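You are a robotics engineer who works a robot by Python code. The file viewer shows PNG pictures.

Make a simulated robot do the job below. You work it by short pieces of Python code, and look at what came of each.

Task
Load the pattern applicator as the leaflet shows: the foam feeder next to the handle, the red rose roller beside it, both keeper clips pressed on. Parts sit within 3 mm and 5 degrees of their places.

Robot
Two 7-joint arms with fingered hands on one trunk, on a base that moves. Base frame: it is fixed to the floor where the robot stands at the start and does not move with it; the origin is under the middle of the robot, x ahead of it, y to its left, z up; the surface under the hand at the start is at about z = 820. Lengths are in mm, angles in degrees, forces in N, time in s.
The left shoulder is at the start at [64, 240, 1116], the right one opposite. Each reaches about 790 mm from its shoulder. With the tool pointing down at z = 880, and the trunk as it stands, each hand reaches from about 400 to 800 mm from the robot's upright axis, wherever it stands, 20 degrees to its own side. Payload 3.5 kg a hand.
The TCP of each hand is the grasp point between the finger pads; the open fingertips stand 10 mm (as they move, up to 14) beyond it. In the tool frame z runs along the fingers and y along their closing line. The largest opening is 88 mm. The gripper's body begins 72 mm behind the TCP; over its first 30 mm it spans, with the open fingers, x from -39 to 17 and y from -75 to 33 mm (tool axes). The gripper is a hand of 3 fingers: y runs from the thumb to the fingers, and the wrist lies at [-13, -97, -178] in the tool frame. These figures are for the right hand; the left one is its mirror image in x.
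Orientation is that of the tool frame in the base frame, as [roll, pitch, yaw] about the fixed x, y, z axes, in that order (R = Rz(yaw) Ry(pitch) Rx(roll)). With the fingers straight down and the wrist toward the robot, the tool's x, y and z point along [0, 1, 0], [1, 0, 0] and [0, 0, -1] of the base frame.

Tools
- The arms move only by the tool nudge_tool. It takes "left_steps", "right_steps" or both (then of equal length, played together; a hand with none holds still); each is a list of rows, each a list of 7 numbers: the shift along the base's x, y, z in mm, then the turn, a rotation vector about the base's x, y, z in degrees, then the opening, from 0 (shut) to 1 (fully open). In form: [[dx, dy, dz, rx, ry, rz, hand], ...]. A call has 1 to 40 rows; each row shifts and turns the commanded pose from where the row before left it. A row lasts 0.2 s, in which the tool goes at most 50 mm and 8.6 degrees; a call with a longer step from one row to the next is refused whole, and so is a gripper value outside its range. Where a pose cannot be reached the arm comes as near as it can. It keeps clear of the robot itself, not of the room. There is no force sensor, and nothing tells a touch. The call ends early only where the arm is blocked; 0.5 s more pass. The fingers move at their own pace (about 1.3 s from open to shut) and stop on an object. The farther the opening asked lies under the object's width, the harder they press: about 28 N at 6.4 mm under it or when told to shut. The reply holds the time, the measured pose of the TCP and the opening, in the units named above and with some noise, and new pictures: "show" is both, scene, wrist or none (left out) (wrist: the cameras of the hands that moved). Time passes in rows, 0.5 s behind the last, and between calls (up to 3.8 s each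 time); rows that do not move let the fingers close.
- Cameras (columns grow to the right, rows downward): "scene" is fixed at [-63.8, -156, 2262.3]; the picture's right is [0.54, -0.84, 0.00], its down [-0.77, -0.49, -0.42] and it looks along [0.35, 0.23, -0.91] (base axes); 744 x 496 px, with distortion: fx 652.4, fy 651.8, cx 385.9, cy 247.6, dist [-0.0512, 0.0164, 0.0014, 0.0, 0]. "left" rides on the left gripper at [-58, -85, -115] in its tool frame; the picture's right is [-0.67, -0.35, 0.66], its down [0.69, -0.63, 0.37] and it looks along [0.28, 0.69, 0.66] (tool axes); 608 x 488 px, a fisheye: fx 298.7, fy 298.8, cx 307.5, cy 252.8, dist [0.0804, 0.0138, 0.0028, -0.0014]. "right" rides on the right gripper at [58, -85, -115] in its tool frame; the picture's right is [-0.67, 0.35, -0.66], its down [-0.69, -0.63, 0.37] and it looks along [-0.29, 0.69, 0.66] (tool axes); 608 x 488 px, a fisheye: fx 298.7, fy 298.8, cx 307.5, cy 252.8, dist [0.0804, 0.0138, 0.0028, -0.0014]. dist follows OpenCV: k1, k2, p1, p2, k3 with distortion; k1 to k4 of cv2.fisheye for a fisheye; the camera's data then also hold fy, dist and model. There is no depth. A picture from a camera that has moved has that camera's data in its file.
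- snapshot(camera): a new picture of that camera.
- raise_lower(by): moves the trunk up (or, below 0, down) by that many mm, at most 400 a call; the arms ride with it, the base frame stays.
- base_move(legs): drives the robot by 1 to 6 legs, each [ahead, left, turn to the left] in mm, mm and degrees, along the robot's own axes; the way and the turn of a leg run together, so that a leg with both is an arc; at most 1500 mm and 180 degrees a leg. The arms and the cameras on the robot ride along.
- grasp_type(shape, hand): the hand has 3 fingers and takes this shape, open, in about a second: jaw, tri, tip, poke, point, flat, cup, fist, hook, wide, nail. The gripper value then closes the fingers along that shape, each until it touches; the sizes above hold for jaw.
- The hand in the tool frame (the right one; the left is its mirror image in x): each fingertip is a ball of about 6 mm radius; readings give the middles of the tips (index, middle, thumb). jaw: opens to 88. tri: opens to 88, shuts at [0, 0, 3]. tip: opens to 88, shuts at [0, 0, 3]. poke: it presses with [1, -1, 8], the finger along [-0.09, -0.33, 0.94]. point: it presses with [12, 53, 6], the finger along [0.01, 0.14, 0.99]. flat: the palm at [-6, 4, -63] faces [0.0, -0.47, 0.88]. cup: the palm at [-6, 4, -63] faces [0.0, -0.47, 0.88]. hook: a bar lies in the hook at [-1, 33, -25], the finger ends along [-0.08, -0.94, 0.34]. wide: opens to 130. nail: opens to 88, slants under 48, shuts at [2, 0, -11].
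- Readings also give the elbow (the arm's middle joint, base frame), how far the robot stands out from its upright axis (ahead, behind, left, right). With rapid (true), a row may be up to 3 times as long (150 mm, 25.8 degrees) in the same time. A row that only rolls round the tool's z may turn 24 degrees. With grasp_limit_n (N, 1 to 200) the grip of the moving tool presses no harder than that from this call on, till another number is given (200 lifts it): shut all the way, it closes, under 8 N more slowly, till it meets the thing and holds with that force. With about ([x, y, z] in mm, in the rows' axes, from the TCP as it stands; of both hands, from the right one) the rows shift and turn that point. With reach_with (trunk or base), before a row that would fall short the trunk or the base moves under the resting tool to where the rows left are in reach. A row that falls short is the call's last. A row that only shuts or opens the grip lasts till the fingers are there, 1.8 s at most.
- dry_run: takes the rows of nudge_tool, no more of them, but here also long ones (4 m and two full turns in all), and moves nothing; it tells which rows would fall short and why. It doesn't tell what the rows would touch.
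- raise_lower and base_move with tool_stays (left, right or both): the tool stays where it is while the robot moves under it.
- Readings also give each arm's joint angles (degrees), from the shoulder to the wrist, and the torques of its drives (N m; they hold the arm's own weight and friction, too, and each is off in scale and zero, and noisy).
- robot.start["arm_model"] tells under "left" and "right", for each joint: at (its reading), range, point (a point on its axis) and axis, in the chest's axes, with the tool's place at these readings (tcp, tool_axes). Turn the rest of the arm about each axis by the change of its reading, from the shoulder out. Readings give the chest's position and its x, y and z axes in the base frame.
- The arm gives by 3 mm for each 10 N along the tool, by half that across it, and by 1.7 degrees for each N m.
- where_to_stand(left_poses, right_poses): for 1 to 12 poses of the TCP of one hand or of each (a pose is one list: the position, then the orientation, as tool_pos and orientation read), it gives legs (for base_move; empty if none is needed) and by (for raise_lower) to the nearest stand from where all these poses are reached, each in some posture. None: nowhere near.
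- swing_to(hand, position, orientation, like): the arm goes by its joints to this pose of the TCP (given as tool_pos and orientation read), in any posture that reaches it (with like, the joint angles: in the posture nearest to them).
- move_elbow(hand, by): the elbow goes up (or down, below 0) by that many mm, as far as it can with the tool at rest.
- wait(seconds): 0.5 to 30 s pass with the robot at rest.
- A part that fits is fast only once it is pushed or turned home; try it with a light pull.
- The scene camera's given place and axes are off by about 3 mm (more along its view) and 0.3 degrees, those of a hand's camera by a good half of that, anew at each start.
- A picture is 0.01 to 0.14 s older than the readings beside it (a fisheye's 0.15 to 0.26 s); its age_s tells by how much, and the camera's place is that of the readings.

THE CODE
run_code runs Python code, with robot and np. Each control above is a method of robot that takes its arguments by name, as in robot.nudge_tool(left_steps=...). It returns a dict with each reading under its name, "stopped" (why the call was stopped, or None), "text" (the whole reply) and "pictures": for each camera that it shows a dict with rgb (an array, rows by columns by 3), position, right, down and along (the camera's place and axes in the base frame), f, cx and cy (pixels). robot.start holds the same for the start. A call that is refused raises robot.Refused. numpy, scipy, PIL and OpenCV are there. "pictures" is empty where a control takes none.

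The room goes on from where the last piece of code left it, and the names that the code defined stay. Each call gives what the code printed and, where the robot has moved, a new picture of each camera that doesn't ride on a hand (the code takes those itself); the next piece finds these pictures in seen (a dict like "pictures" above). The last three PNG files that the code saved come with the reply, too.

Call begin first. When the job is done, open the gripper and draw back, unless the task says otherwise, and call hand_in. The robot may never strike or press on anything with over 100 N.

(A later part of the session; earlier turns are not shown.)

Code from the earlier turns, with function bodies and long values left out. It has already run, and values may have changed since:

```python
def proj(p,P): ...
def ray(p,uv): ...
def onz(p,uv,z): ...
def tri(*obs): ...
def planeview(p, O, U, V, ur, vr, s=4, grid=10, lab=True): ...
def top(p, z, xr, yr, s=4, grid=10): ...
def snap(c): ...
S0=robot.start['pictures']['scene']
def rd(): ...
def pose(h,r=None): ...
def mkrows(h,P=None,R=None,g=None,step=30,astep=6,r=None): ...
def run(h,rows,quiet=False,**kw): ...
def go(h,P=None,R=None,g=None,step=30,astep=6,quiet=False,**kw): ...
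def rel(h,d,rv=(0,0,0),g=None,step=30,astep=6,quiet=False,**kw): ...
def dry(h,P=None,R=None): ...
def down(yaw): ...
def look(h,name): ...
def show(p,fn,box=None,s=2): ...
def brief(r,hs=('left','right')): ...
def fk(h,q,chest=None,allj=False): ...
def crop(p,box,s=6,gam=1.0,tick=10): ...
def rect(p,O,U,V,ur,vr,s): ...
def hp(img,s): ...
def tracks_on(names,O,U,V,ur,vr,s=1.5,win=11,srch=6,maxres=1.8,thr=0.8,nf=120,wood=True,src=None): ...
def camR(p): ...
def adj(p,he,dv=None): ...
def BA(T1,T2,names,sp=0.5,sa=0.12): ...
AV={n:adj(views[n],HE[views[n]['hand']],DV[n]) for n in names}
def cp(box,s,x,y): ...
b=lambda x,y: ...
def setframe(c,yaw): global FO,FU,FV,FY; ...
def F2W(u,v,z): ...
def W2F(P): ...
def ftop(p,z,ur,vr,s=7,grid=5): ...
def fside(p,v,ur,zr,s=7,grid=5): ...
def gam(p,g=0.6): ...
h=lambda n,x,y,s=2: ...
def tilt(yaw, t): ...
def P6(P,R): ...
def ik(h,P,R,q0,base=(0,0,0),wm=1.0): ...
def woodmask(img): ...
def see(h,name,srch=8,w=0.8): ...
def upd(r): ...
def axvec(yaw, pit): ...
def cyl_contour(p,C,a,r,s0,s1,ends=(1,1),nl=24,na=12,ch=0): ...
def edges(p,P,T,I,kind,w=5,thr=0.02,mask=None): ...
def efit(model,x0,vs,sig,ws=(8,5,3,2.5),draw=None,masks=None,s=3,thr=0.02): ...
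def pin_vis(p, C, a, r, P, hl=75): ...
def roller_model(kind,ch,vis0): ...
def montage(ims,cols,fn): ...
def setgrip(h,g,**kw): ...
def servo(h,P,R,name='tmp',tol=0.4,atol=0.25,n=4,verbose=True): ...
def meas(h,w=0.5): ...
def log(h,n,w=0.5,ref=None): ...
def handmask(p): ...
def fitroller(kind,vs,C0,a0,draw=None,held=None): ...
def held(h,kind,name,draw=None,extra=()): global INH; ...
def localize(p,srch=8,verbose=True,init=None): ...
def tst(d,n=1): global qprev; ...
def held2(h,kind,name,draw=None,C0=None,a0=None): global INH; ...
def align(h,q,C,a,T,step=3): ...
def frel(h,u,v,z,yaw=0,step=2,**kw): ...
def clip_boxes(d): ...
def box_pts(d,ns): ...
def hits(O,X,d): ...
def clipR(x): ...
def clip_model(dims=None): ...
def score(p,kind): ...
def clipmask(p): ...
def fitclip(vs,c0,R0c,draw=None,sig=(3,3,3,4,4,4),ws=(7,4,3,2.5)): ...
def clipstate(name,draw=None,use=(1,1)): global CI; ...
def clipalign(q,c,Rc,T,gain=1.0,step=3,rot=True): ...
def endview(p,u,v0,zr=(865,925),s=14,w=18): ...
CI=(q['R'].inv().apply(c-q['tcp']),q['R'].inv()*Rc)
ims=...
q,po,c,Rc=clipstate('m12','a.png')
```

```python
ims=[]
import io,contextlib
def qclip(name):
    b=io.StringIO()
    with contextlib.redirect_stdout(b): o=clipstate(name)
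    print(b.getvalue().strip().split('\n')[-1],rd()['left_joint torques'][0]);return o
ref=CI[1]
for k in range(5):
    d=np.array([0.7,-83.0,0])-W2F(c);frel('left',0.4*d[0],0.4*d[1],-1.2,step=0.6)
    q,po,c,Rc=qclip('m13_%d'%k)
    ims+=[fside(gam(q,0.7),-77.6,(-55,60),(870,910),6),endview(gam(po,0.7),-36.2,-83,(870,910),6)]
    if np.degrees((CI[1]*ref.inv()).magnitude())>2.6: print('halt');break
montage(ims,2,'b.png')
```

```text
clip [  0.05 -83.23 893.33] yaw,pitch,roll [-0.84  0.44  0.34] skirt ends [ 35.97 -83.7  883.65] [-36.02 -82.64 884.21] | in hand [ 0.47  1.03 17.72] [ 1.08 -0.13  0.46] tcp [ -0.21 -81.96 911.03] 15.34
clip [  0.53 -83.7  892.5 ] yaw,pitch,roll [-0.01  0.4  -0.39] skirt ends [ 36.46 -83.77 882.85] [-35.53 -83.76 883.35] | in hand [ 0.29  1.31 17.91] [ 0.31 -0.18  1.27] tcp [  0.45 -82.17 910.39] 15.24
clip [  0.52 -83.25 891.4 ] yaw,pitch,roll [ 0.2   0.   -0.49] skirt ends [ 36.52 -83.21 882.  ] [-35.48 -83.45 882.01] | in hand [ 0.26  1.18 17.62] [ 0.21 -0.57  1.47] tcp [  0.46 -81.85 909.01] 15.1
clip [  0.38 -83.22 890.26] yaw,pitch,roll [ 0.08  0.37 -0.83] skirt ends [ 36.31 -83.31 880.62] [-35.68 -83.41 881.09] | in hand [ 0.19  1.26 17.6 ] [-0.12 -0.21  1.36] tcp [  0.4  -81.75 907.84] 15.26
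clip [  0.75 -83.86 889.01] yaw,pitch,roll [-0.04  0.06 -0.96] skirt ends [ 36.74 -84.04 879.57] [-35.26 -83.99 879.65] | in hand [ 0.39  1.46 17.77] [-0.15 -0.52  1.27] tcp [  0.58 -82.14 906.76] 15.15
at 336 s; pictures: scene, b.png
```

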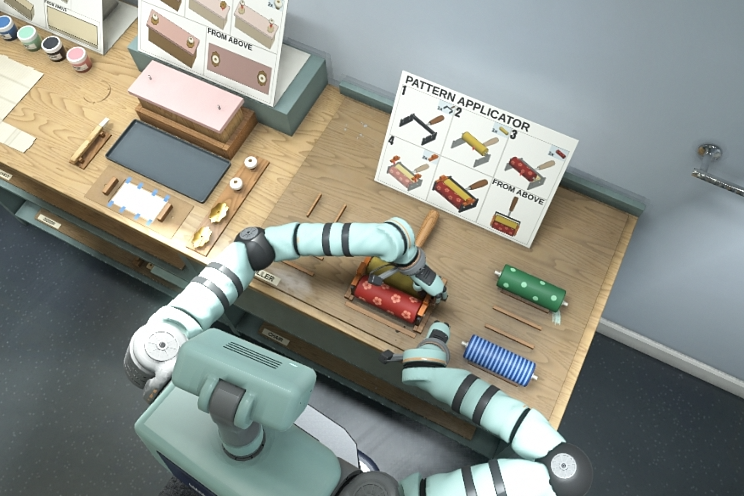

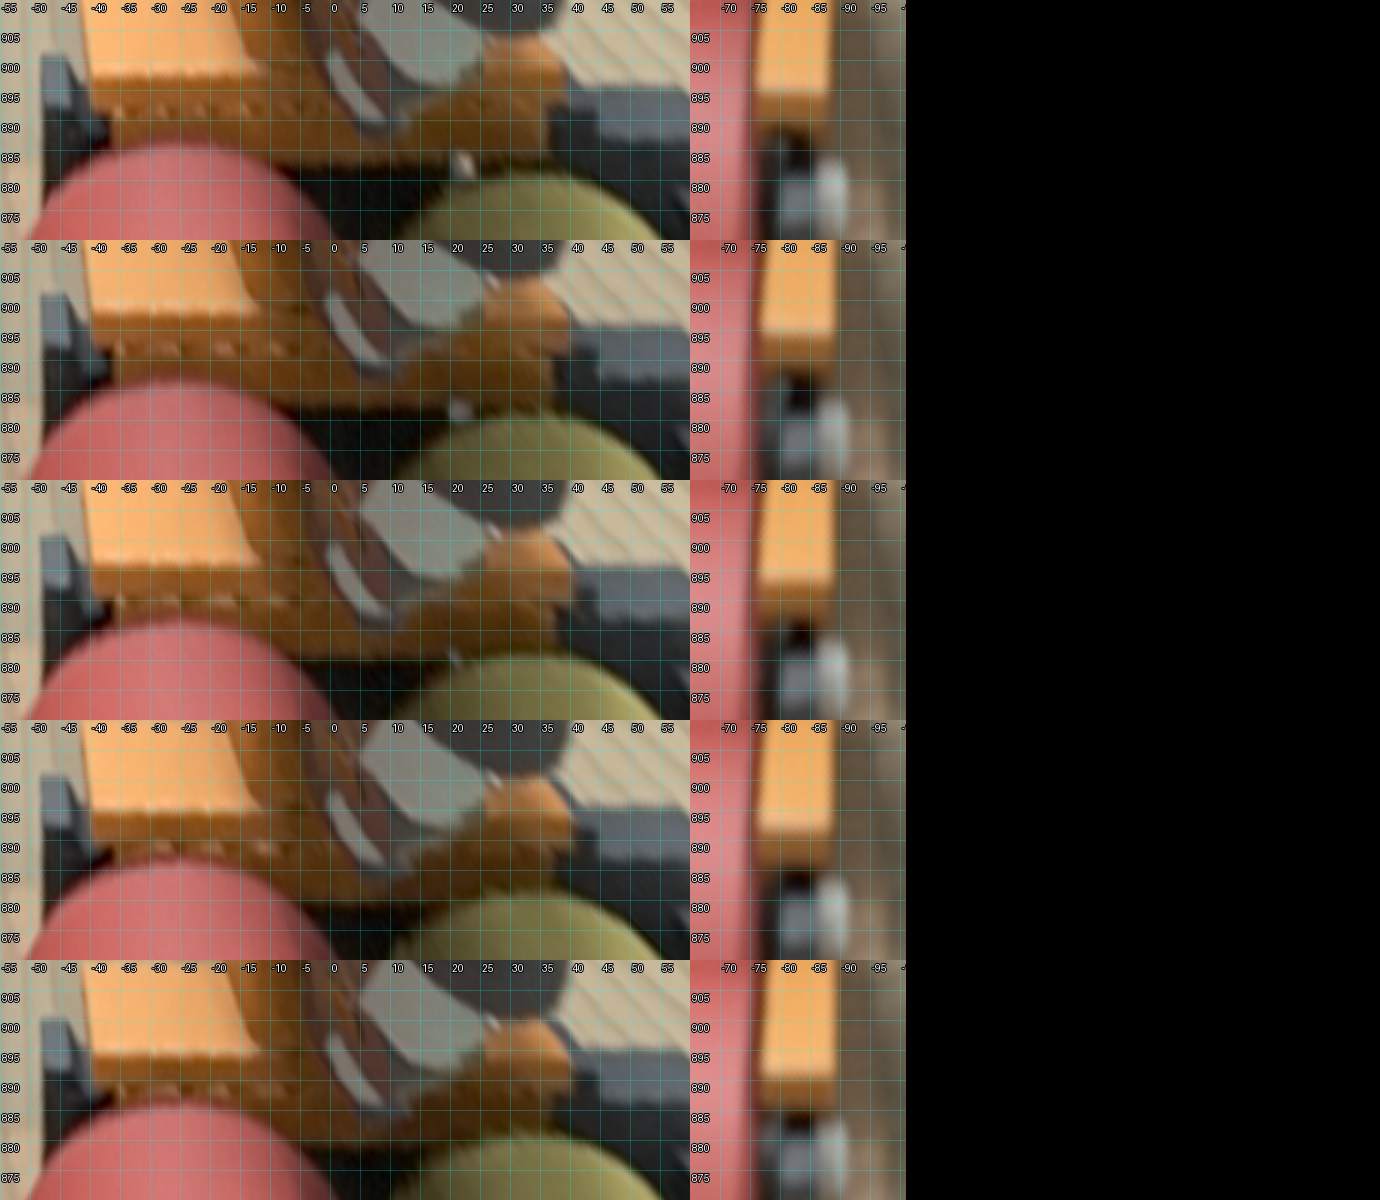

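```python
ims=[]
for k in range(3):
    d=np.array([0.7,-83.3,0])-W2F(c);frel('left',0.5*d[0],0.5*d[1],-2.2,step=0.7)
    q,po,c,Rc=qclip('m14_%d'%k)
    ims+=[fside(gam(q,0.7),-77.6,(-55,60),(870,910),8),endview(gam(po,0.7),-36.2,-83,(870,910),8)]
    if np.degrees((CI[1]*ref.inv()).magnitude())>3: print('halt');break
montage(ims,2,'b.png')
```

```text
clip [  0.89 -83.74 887.14] yaw,pitch,roll [ 1.01 -1.91 -2.12] skirt ends [ 37.18 -83.45 878.95] [-34.77 -84.72 876.55] | in hand [ 0.32  1.61 17.74] [-1.28 -2.56  2.3 ] tcp [  0.79 -81.87 904.86] 14.62
halt
at 338 s; pictures: scene, b.png
```

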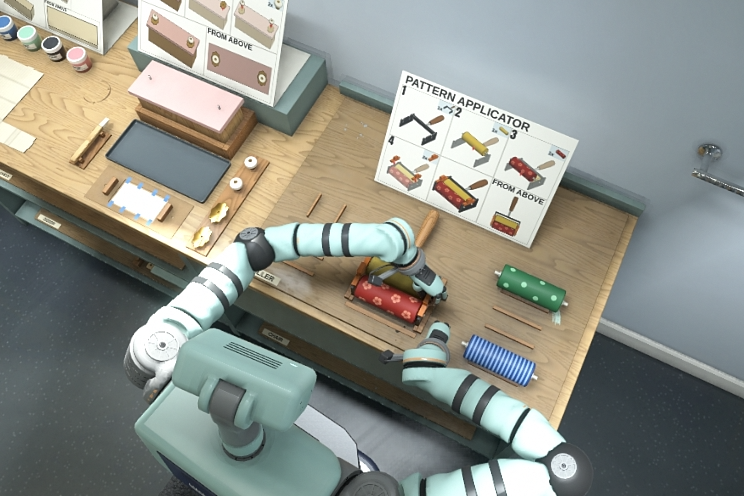

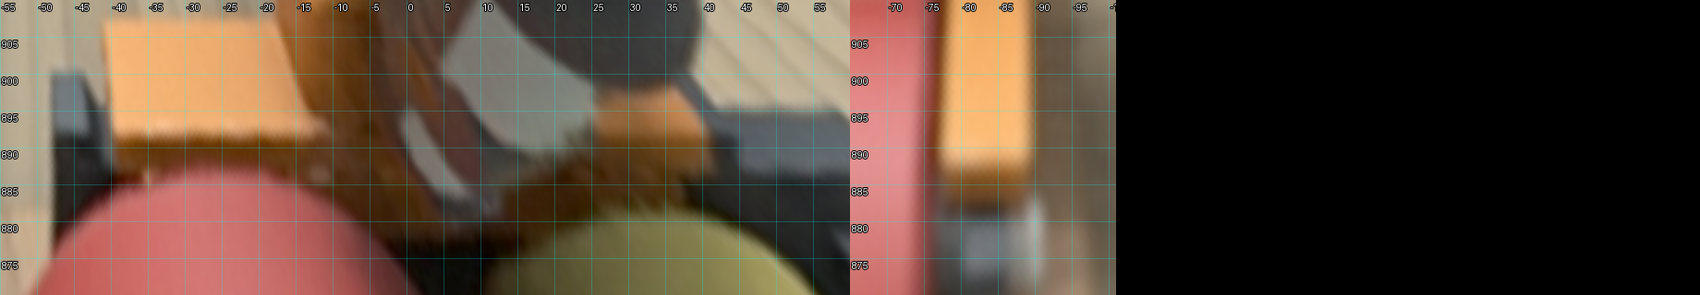

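```python
ims=[]
for k,(du,dz) in enumerate([(-0.7,-1.0),(0,-1.8),(0,-1.8)]):
    frel('left',du,0,dz,step=0.6)
    q,po,c,Rc=qclip('m15_%d'%k)
    ims+=[fside(gam(q,0.7),-77.6,(-55,60),(870,910),8),endview(gam(po,0.7),-36.2,-83,(870,910),8)]
    if np.degrees((CI[1]*ref.inv()).magnitude())>5: print('halt');break
montage(ims,2,'b.png')
```

```text
clip [ -0.45 -83.58 885.8 ] yaw,pitch,roll [ 0.91 -1.32 -2.23] skirt ends [ 35.75 -83.38 877.24] [-36.22 -84.52 875.58] | in hand [ 0.18  1.7  17.74] [-1.33 -1.97  2.18] tcp [ -0.41 -81.61 903.51] 14.74
clip [ -0.34 -82.88 883.94] yaw,pitch,roll [ 0.34 -0.99 -2.89] skirt ends [ 35.82 -83.14 875.17] [-36.17 -83.57 873.93] | in hand [ 0.17  1.39 17.49] [-2.09 -1.61  1.56] tcp [ -0.29 -81.25 901.41] 14.9
clip [  0.06 -82.8  883.93] yaw,pitch,roll [-0.39 -0.7  -2.11] skirt ends [ 36.17 -83.39 874.98] [-35.83 -82.9  874.09] | in hand [ 0.27  1.05 17.04] [-1.22 -1.3   0.9 ] tcp [ -0.02 -81.48 900.95] 13.07
at 344 s; pictures: scene, b.png
```

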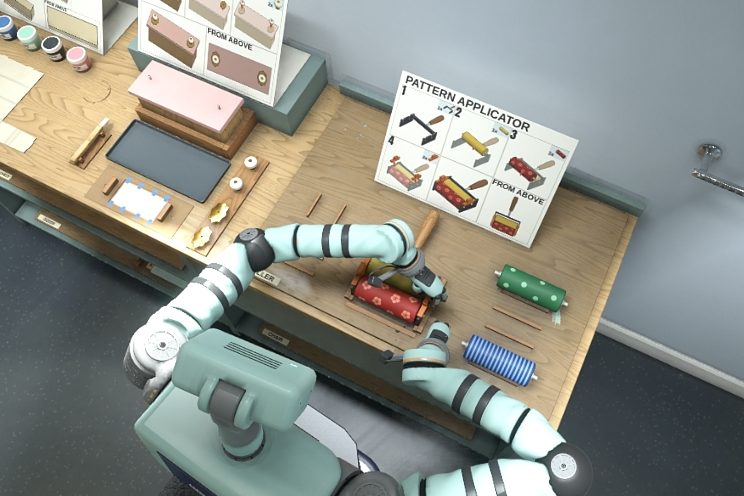

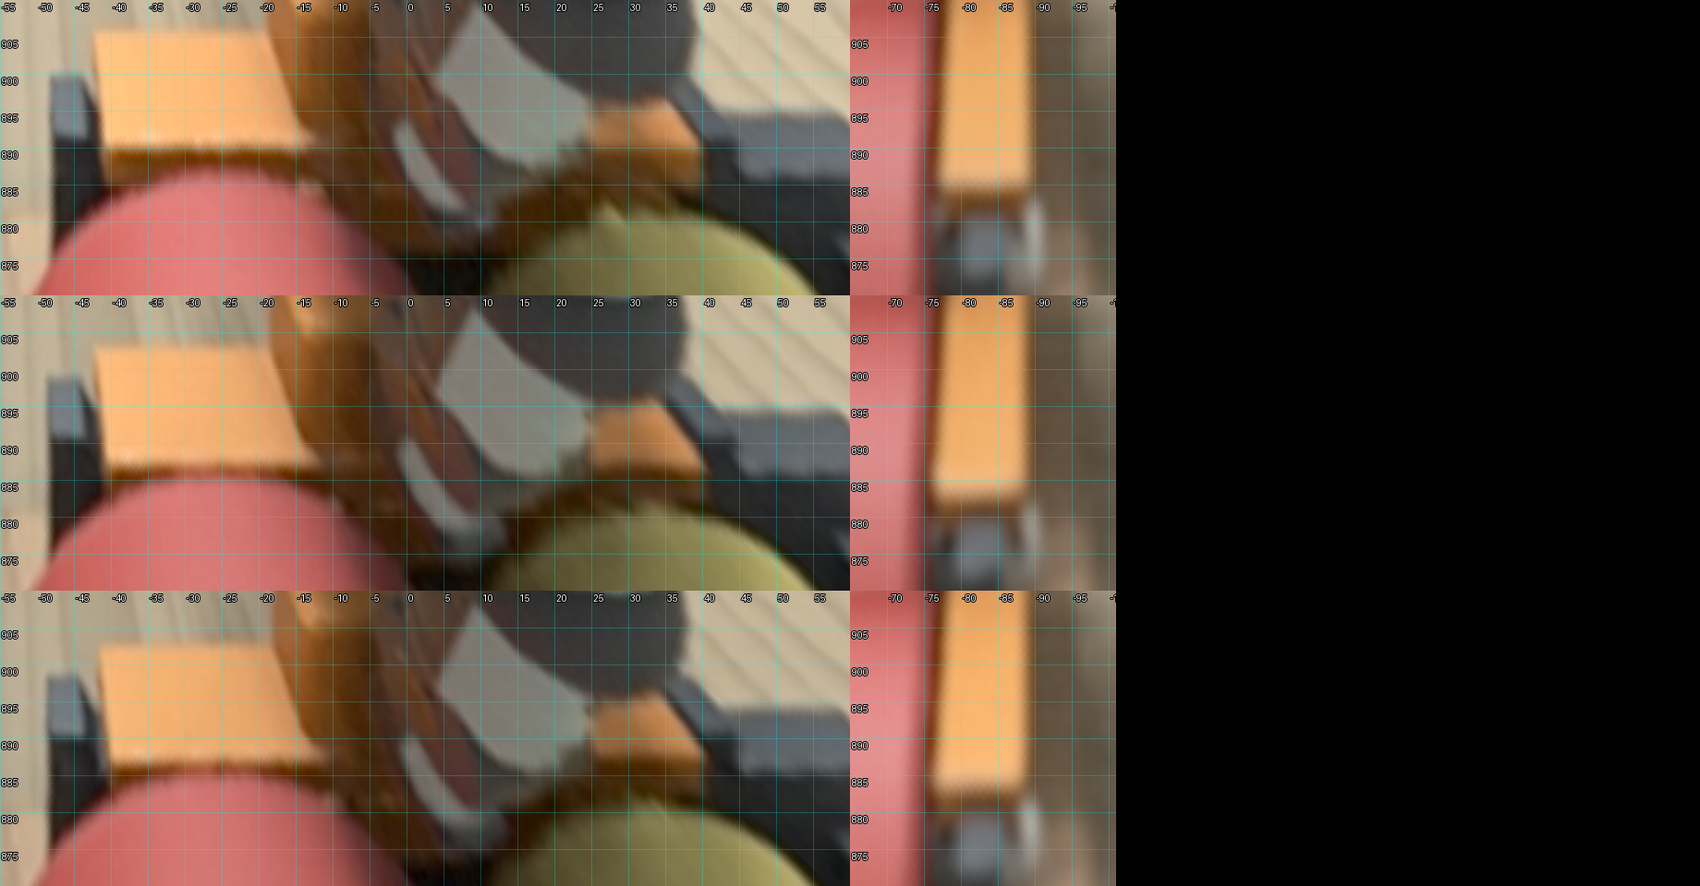

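```python
ims=[]
for k,dz in enumerate([-3.5,-3.5,8.5,3.3]):
    frel('left',0,0,dz,step=0.8)
    q,po,c,Rc=qclip('m16_%d'%k)
    if k: ims+=[fside(gam(q,0.7),-77.6,(-55,75),(865,910),8),endview(gam(po,0.7),-36.2,-83,(865,910),8)]
montage(ims,2,'b.png')
```

```text
clip [ -0.18 -82.89 884.01] yaw,pitch,roll [-0.42 -0.7  -1.91] skirt ends [ 35.93 -83.46 875.05] [-36.06 -82.94 874.17] | in hand [ 0.54  1.13 16.11] [-0.95 -1.24  0.8 ] tcp [ -0.54 -81.49 900.1 ] 10.4
clip [  0.14 -82.91 883.69] yaw,pitch,roll [-0.47 -0.72 -2.4 ] skirt ends [ 36.25 -83.6  874.75] [-35.74 -83.01 873.84] | in hand [ 1.53  1.71 15.73] [-1.22 -1.29  0.93] tcp [ -1.19 -80.84 899.39] 8.33
clip [  0.31 -82.74 884.18] yaw,pitch,roll [-0.52 -0.5  -2.17] skirt ends [ 36.38 -83.43 875.1 ] [-35.61 -82.77 874.47] | in hand [ 1.31  1.2  16.56] [-1.37 -1.06  0.74] tcp [ -0.81 -81.28 900.73] 15.65
clip [  0.81 -82.29 886.55] yaw,pitch,roll [-0.2  -0.4  -2.34] skirt ends [ 36.87 -82.8  877.41] [-35.13 -82.55 876.91] | in hand [ 1.22  1.35 16.92] [-1.53 -0.99  1.06] tcp [ -0.21 -80.68 903.46] 16.79
at 354 s; pictures: scene, b.png
```

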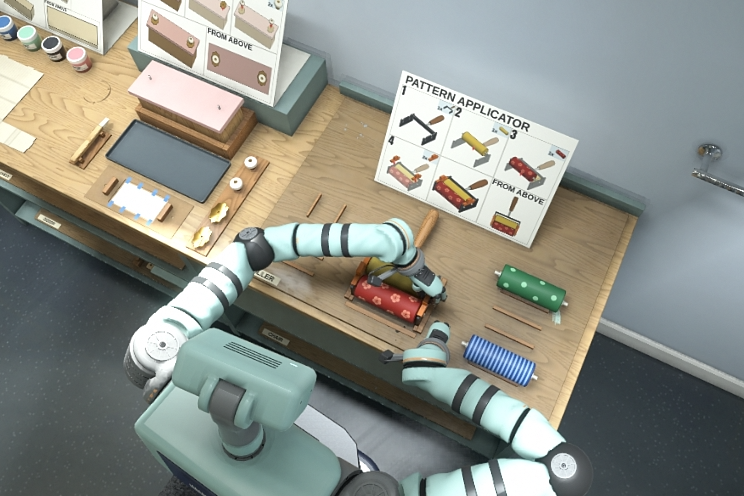

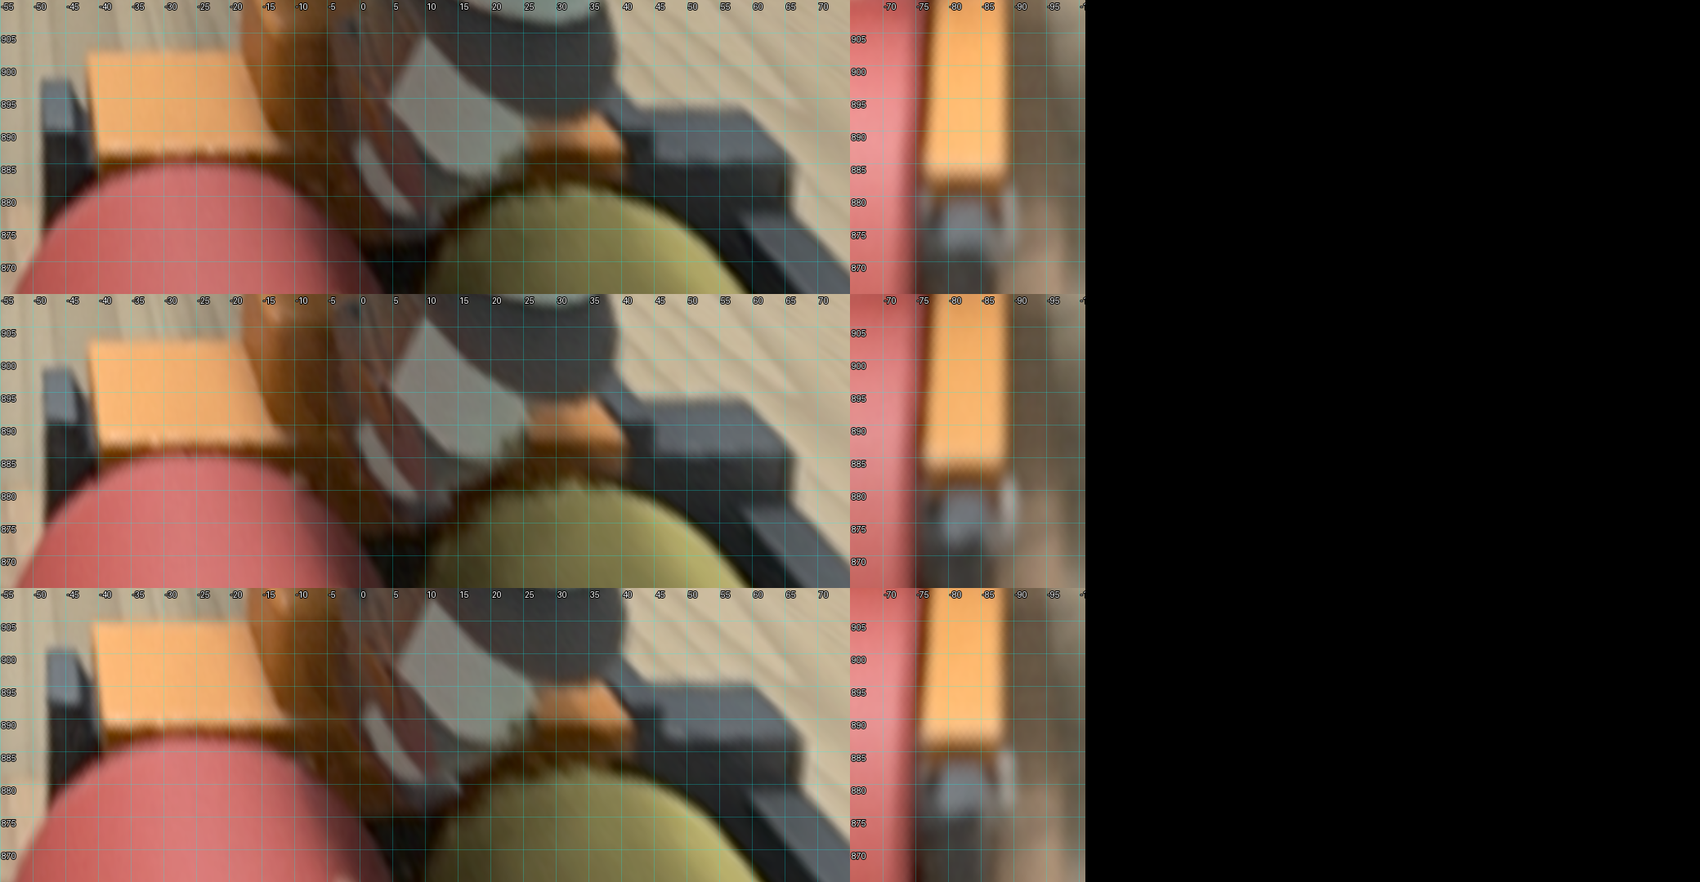

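```python
frel('left',-0.3,-0.3,-4.0,step=0.7)
setgrip('left',0.25)
rel('left',[0,0,30],step=5,quiet=True);rel('left',[0,0,50],step=12,quiet=True)
go('left',F2W(20,200,990),down(-25),step=20,astep=5,quiet=True)
go('left',F2W(40,230,920),down(-25),g=0.8,quiet=True)
rel('right',[0,-30,40],quiet=True)
go('right',F2W(40,-210,945),down(35),g=0.8,step=20)
pl=see('left','z1');pr=see('right','z2')
montage([fside(gam(pl),88.8,(-55,75),(835,915),8),fside(gam(pr),-88.8,(-55,75),(835,915),8)],1,'a.png')
montage([show(pl,None,(380,0,608,260),3.5),show(pr,None,(0,0,228,260),3.5)],2,'b.png')
```

```text
gap 18.0 [[-4.1, 17.5, 3.8], [8.4, 16.6, 4.2], [0.4, -18.0, 3.1]]
right joints allow a turn about the tool's z of: [140.0, -100.0]
right [462.4, -83.4, 944.2] [179.9, 0.3, 124.8] gap 68.5 q [86.6, 72.5, -76.6, 101.3, 98.1, -53.3, 31.5] elb [170.5, -337.0, 1162.2]
loc left dv [-0.76  0.31  0.7  -0.    0.02 -0.01] tcp [415.93 356.39 919.67] true-read [-0.87  1.89 -0.13]
loc right dv [ 1.12 -0.94  0.14  0.    0.03 -0.01] tcp [462.93 -84.81 942.44] true-read [ 0.13 -1.51 -1.46]
at 370 s; pictures: scene, a.png, b.png
```

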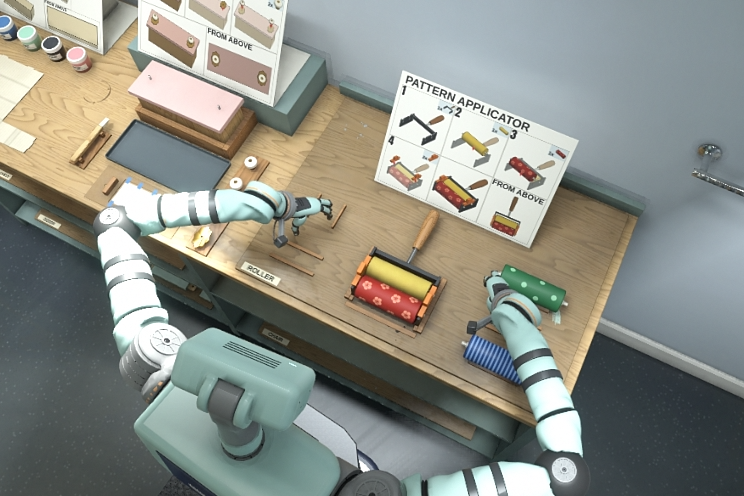

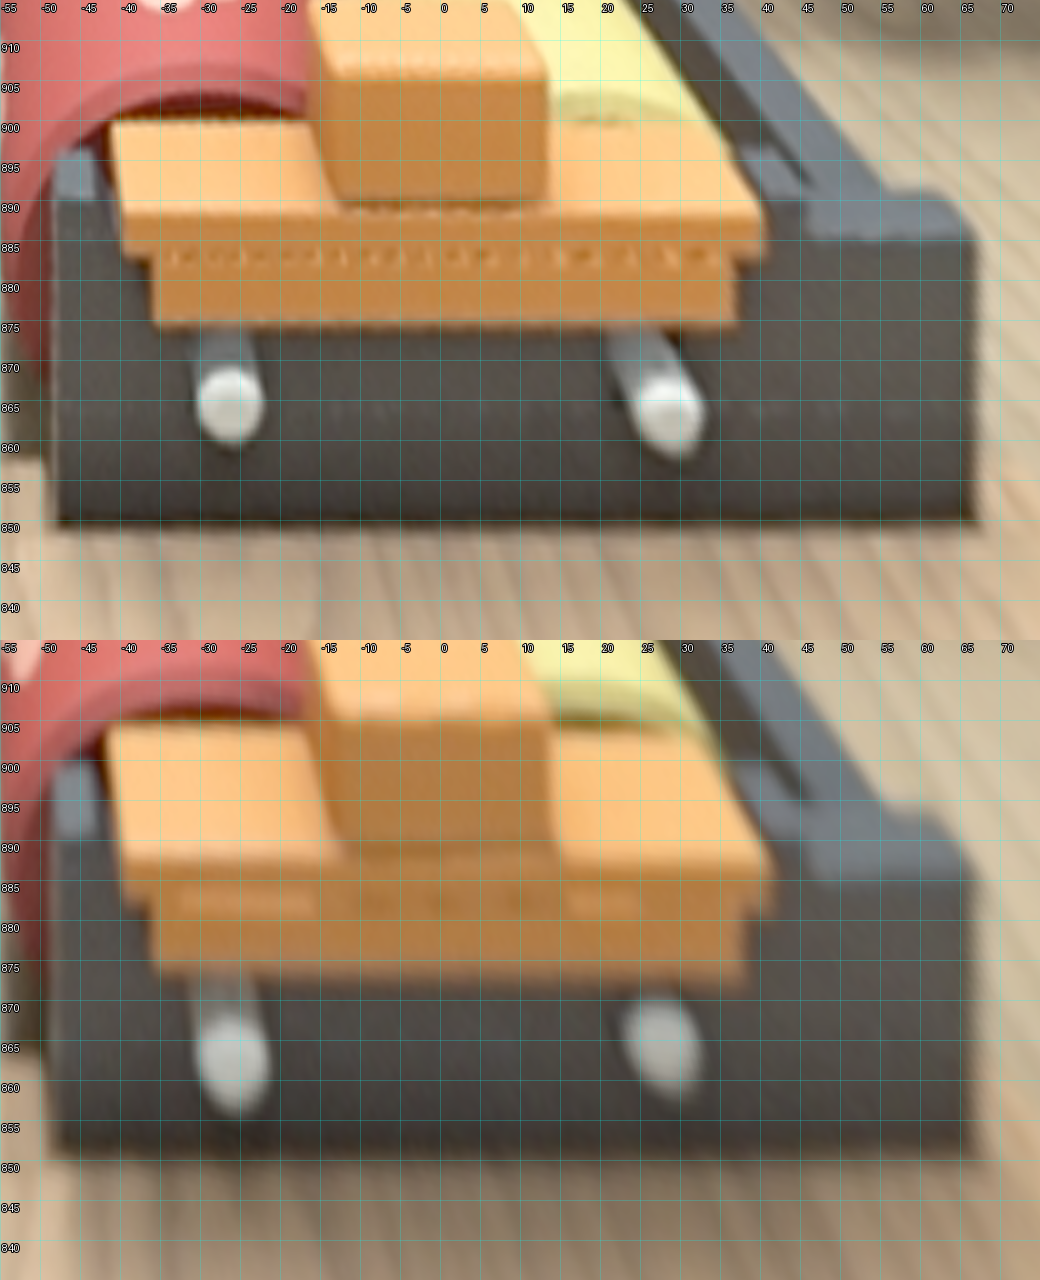

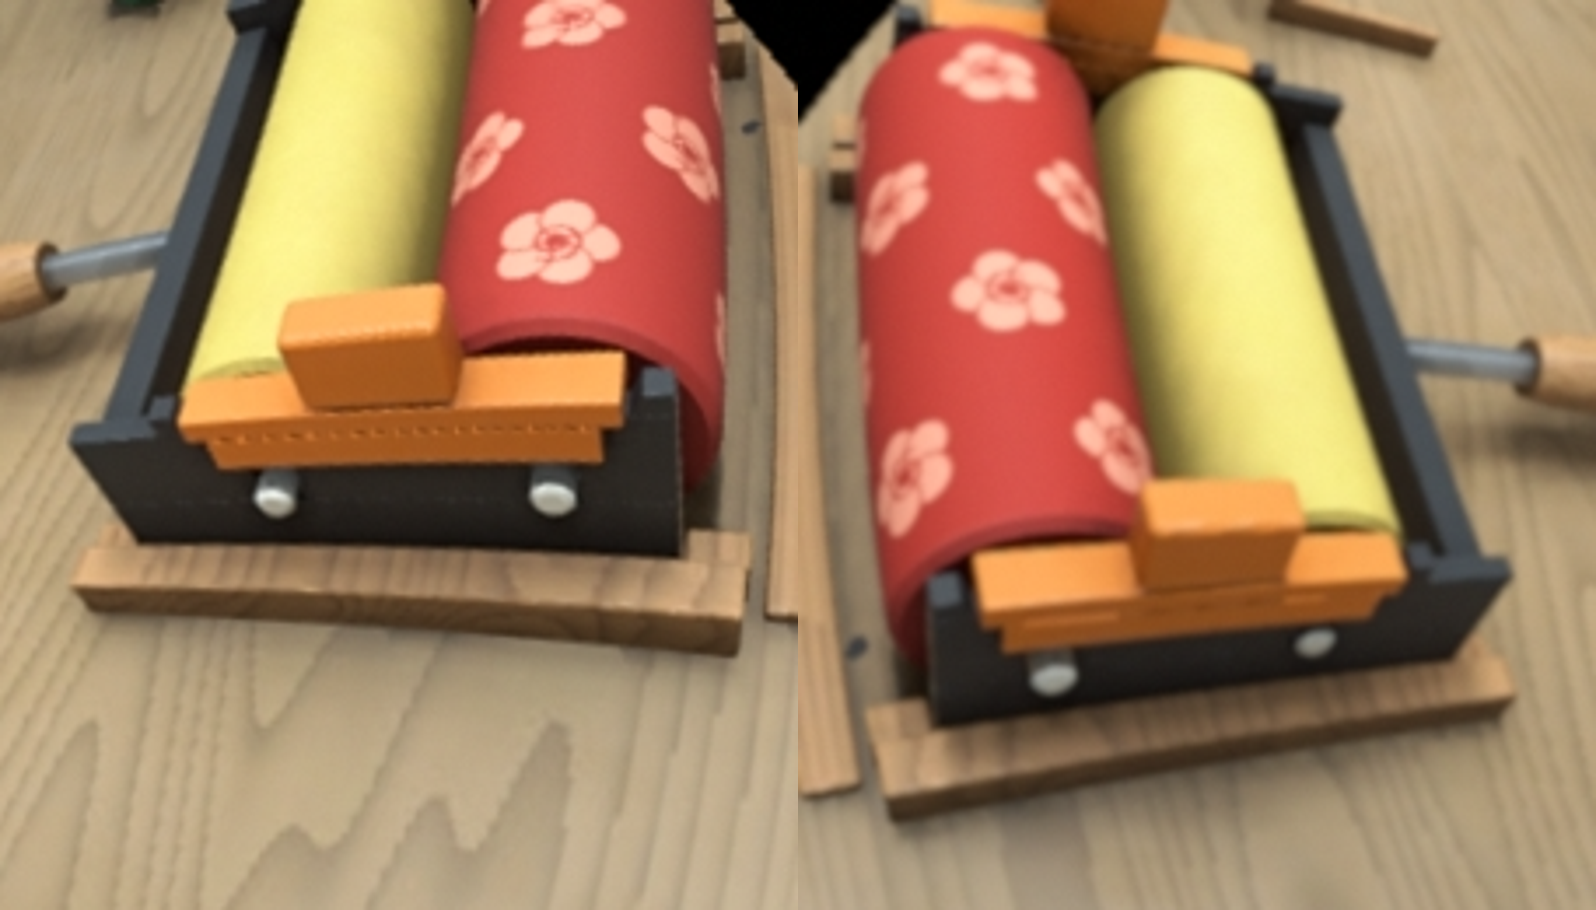

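```python
go('left',[360,420,1060],down(0),g=1.0,grasp_limit_n=200)
go('right',[340,-230,1070],down(0),g=1.0,grasp_limit_n=200)
robot.wait(seconds=2)
S1=snap('scene')
montage([show(S0,None,(60,40,660,440),1.4),show(S1,None,(60,40,660,440),1.4)],2,'a.png')
```

```text
left joints allow a turn about the tool's z of: [90.0, -60.0]
left [357.5, 418.3, 1058.9] [179.8, 0.1, 90.0] gap 81.6 q [72.8, 96.6, -43.2, 126.1, 105.6, -87.3, 80.0] elb [61.3, 634.8, 1199.7]
right joints allow a turn about the tool's z of: [70.0, -70.0]
right [339.1, -230.9, 1067.6] [-180.0, -0.1, 89.9] gap 86.5 q [95.5, 110.2, -71.7, 125.9, 108.2, -73.8, 64.5] elb [-4.8, -399.1, 1230.6]
at 376 s; pictures: scene, a.png
```

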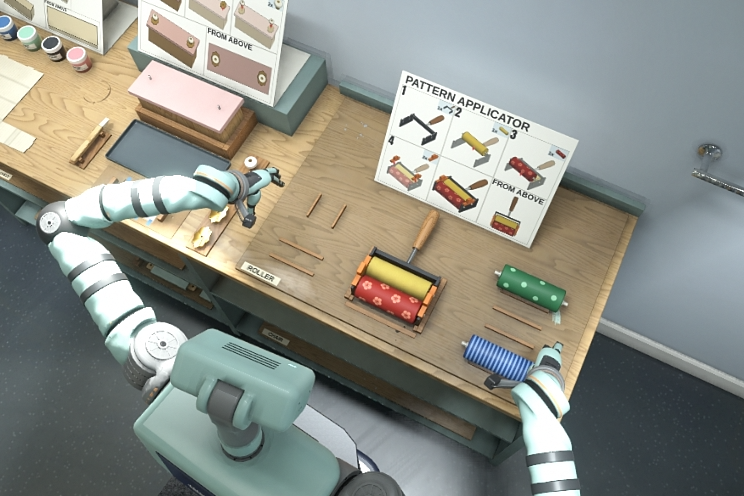

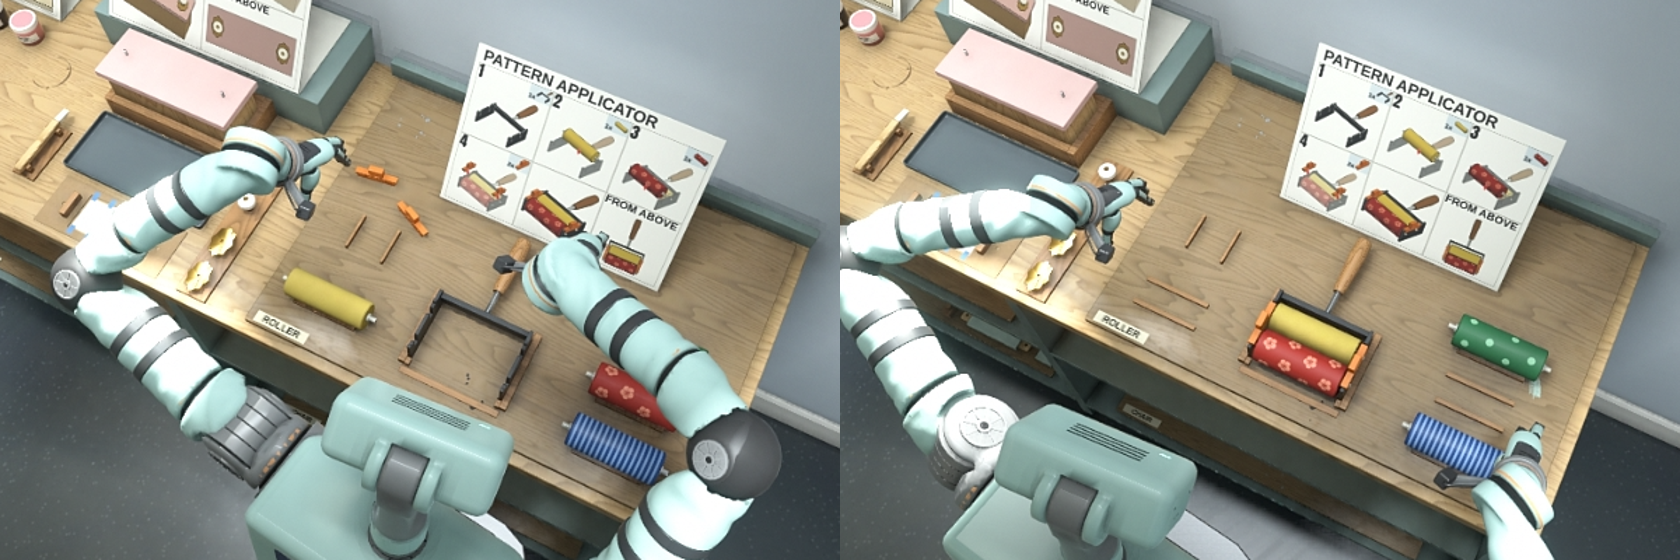

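Request:
hand_in()

```text
Handed in.
```

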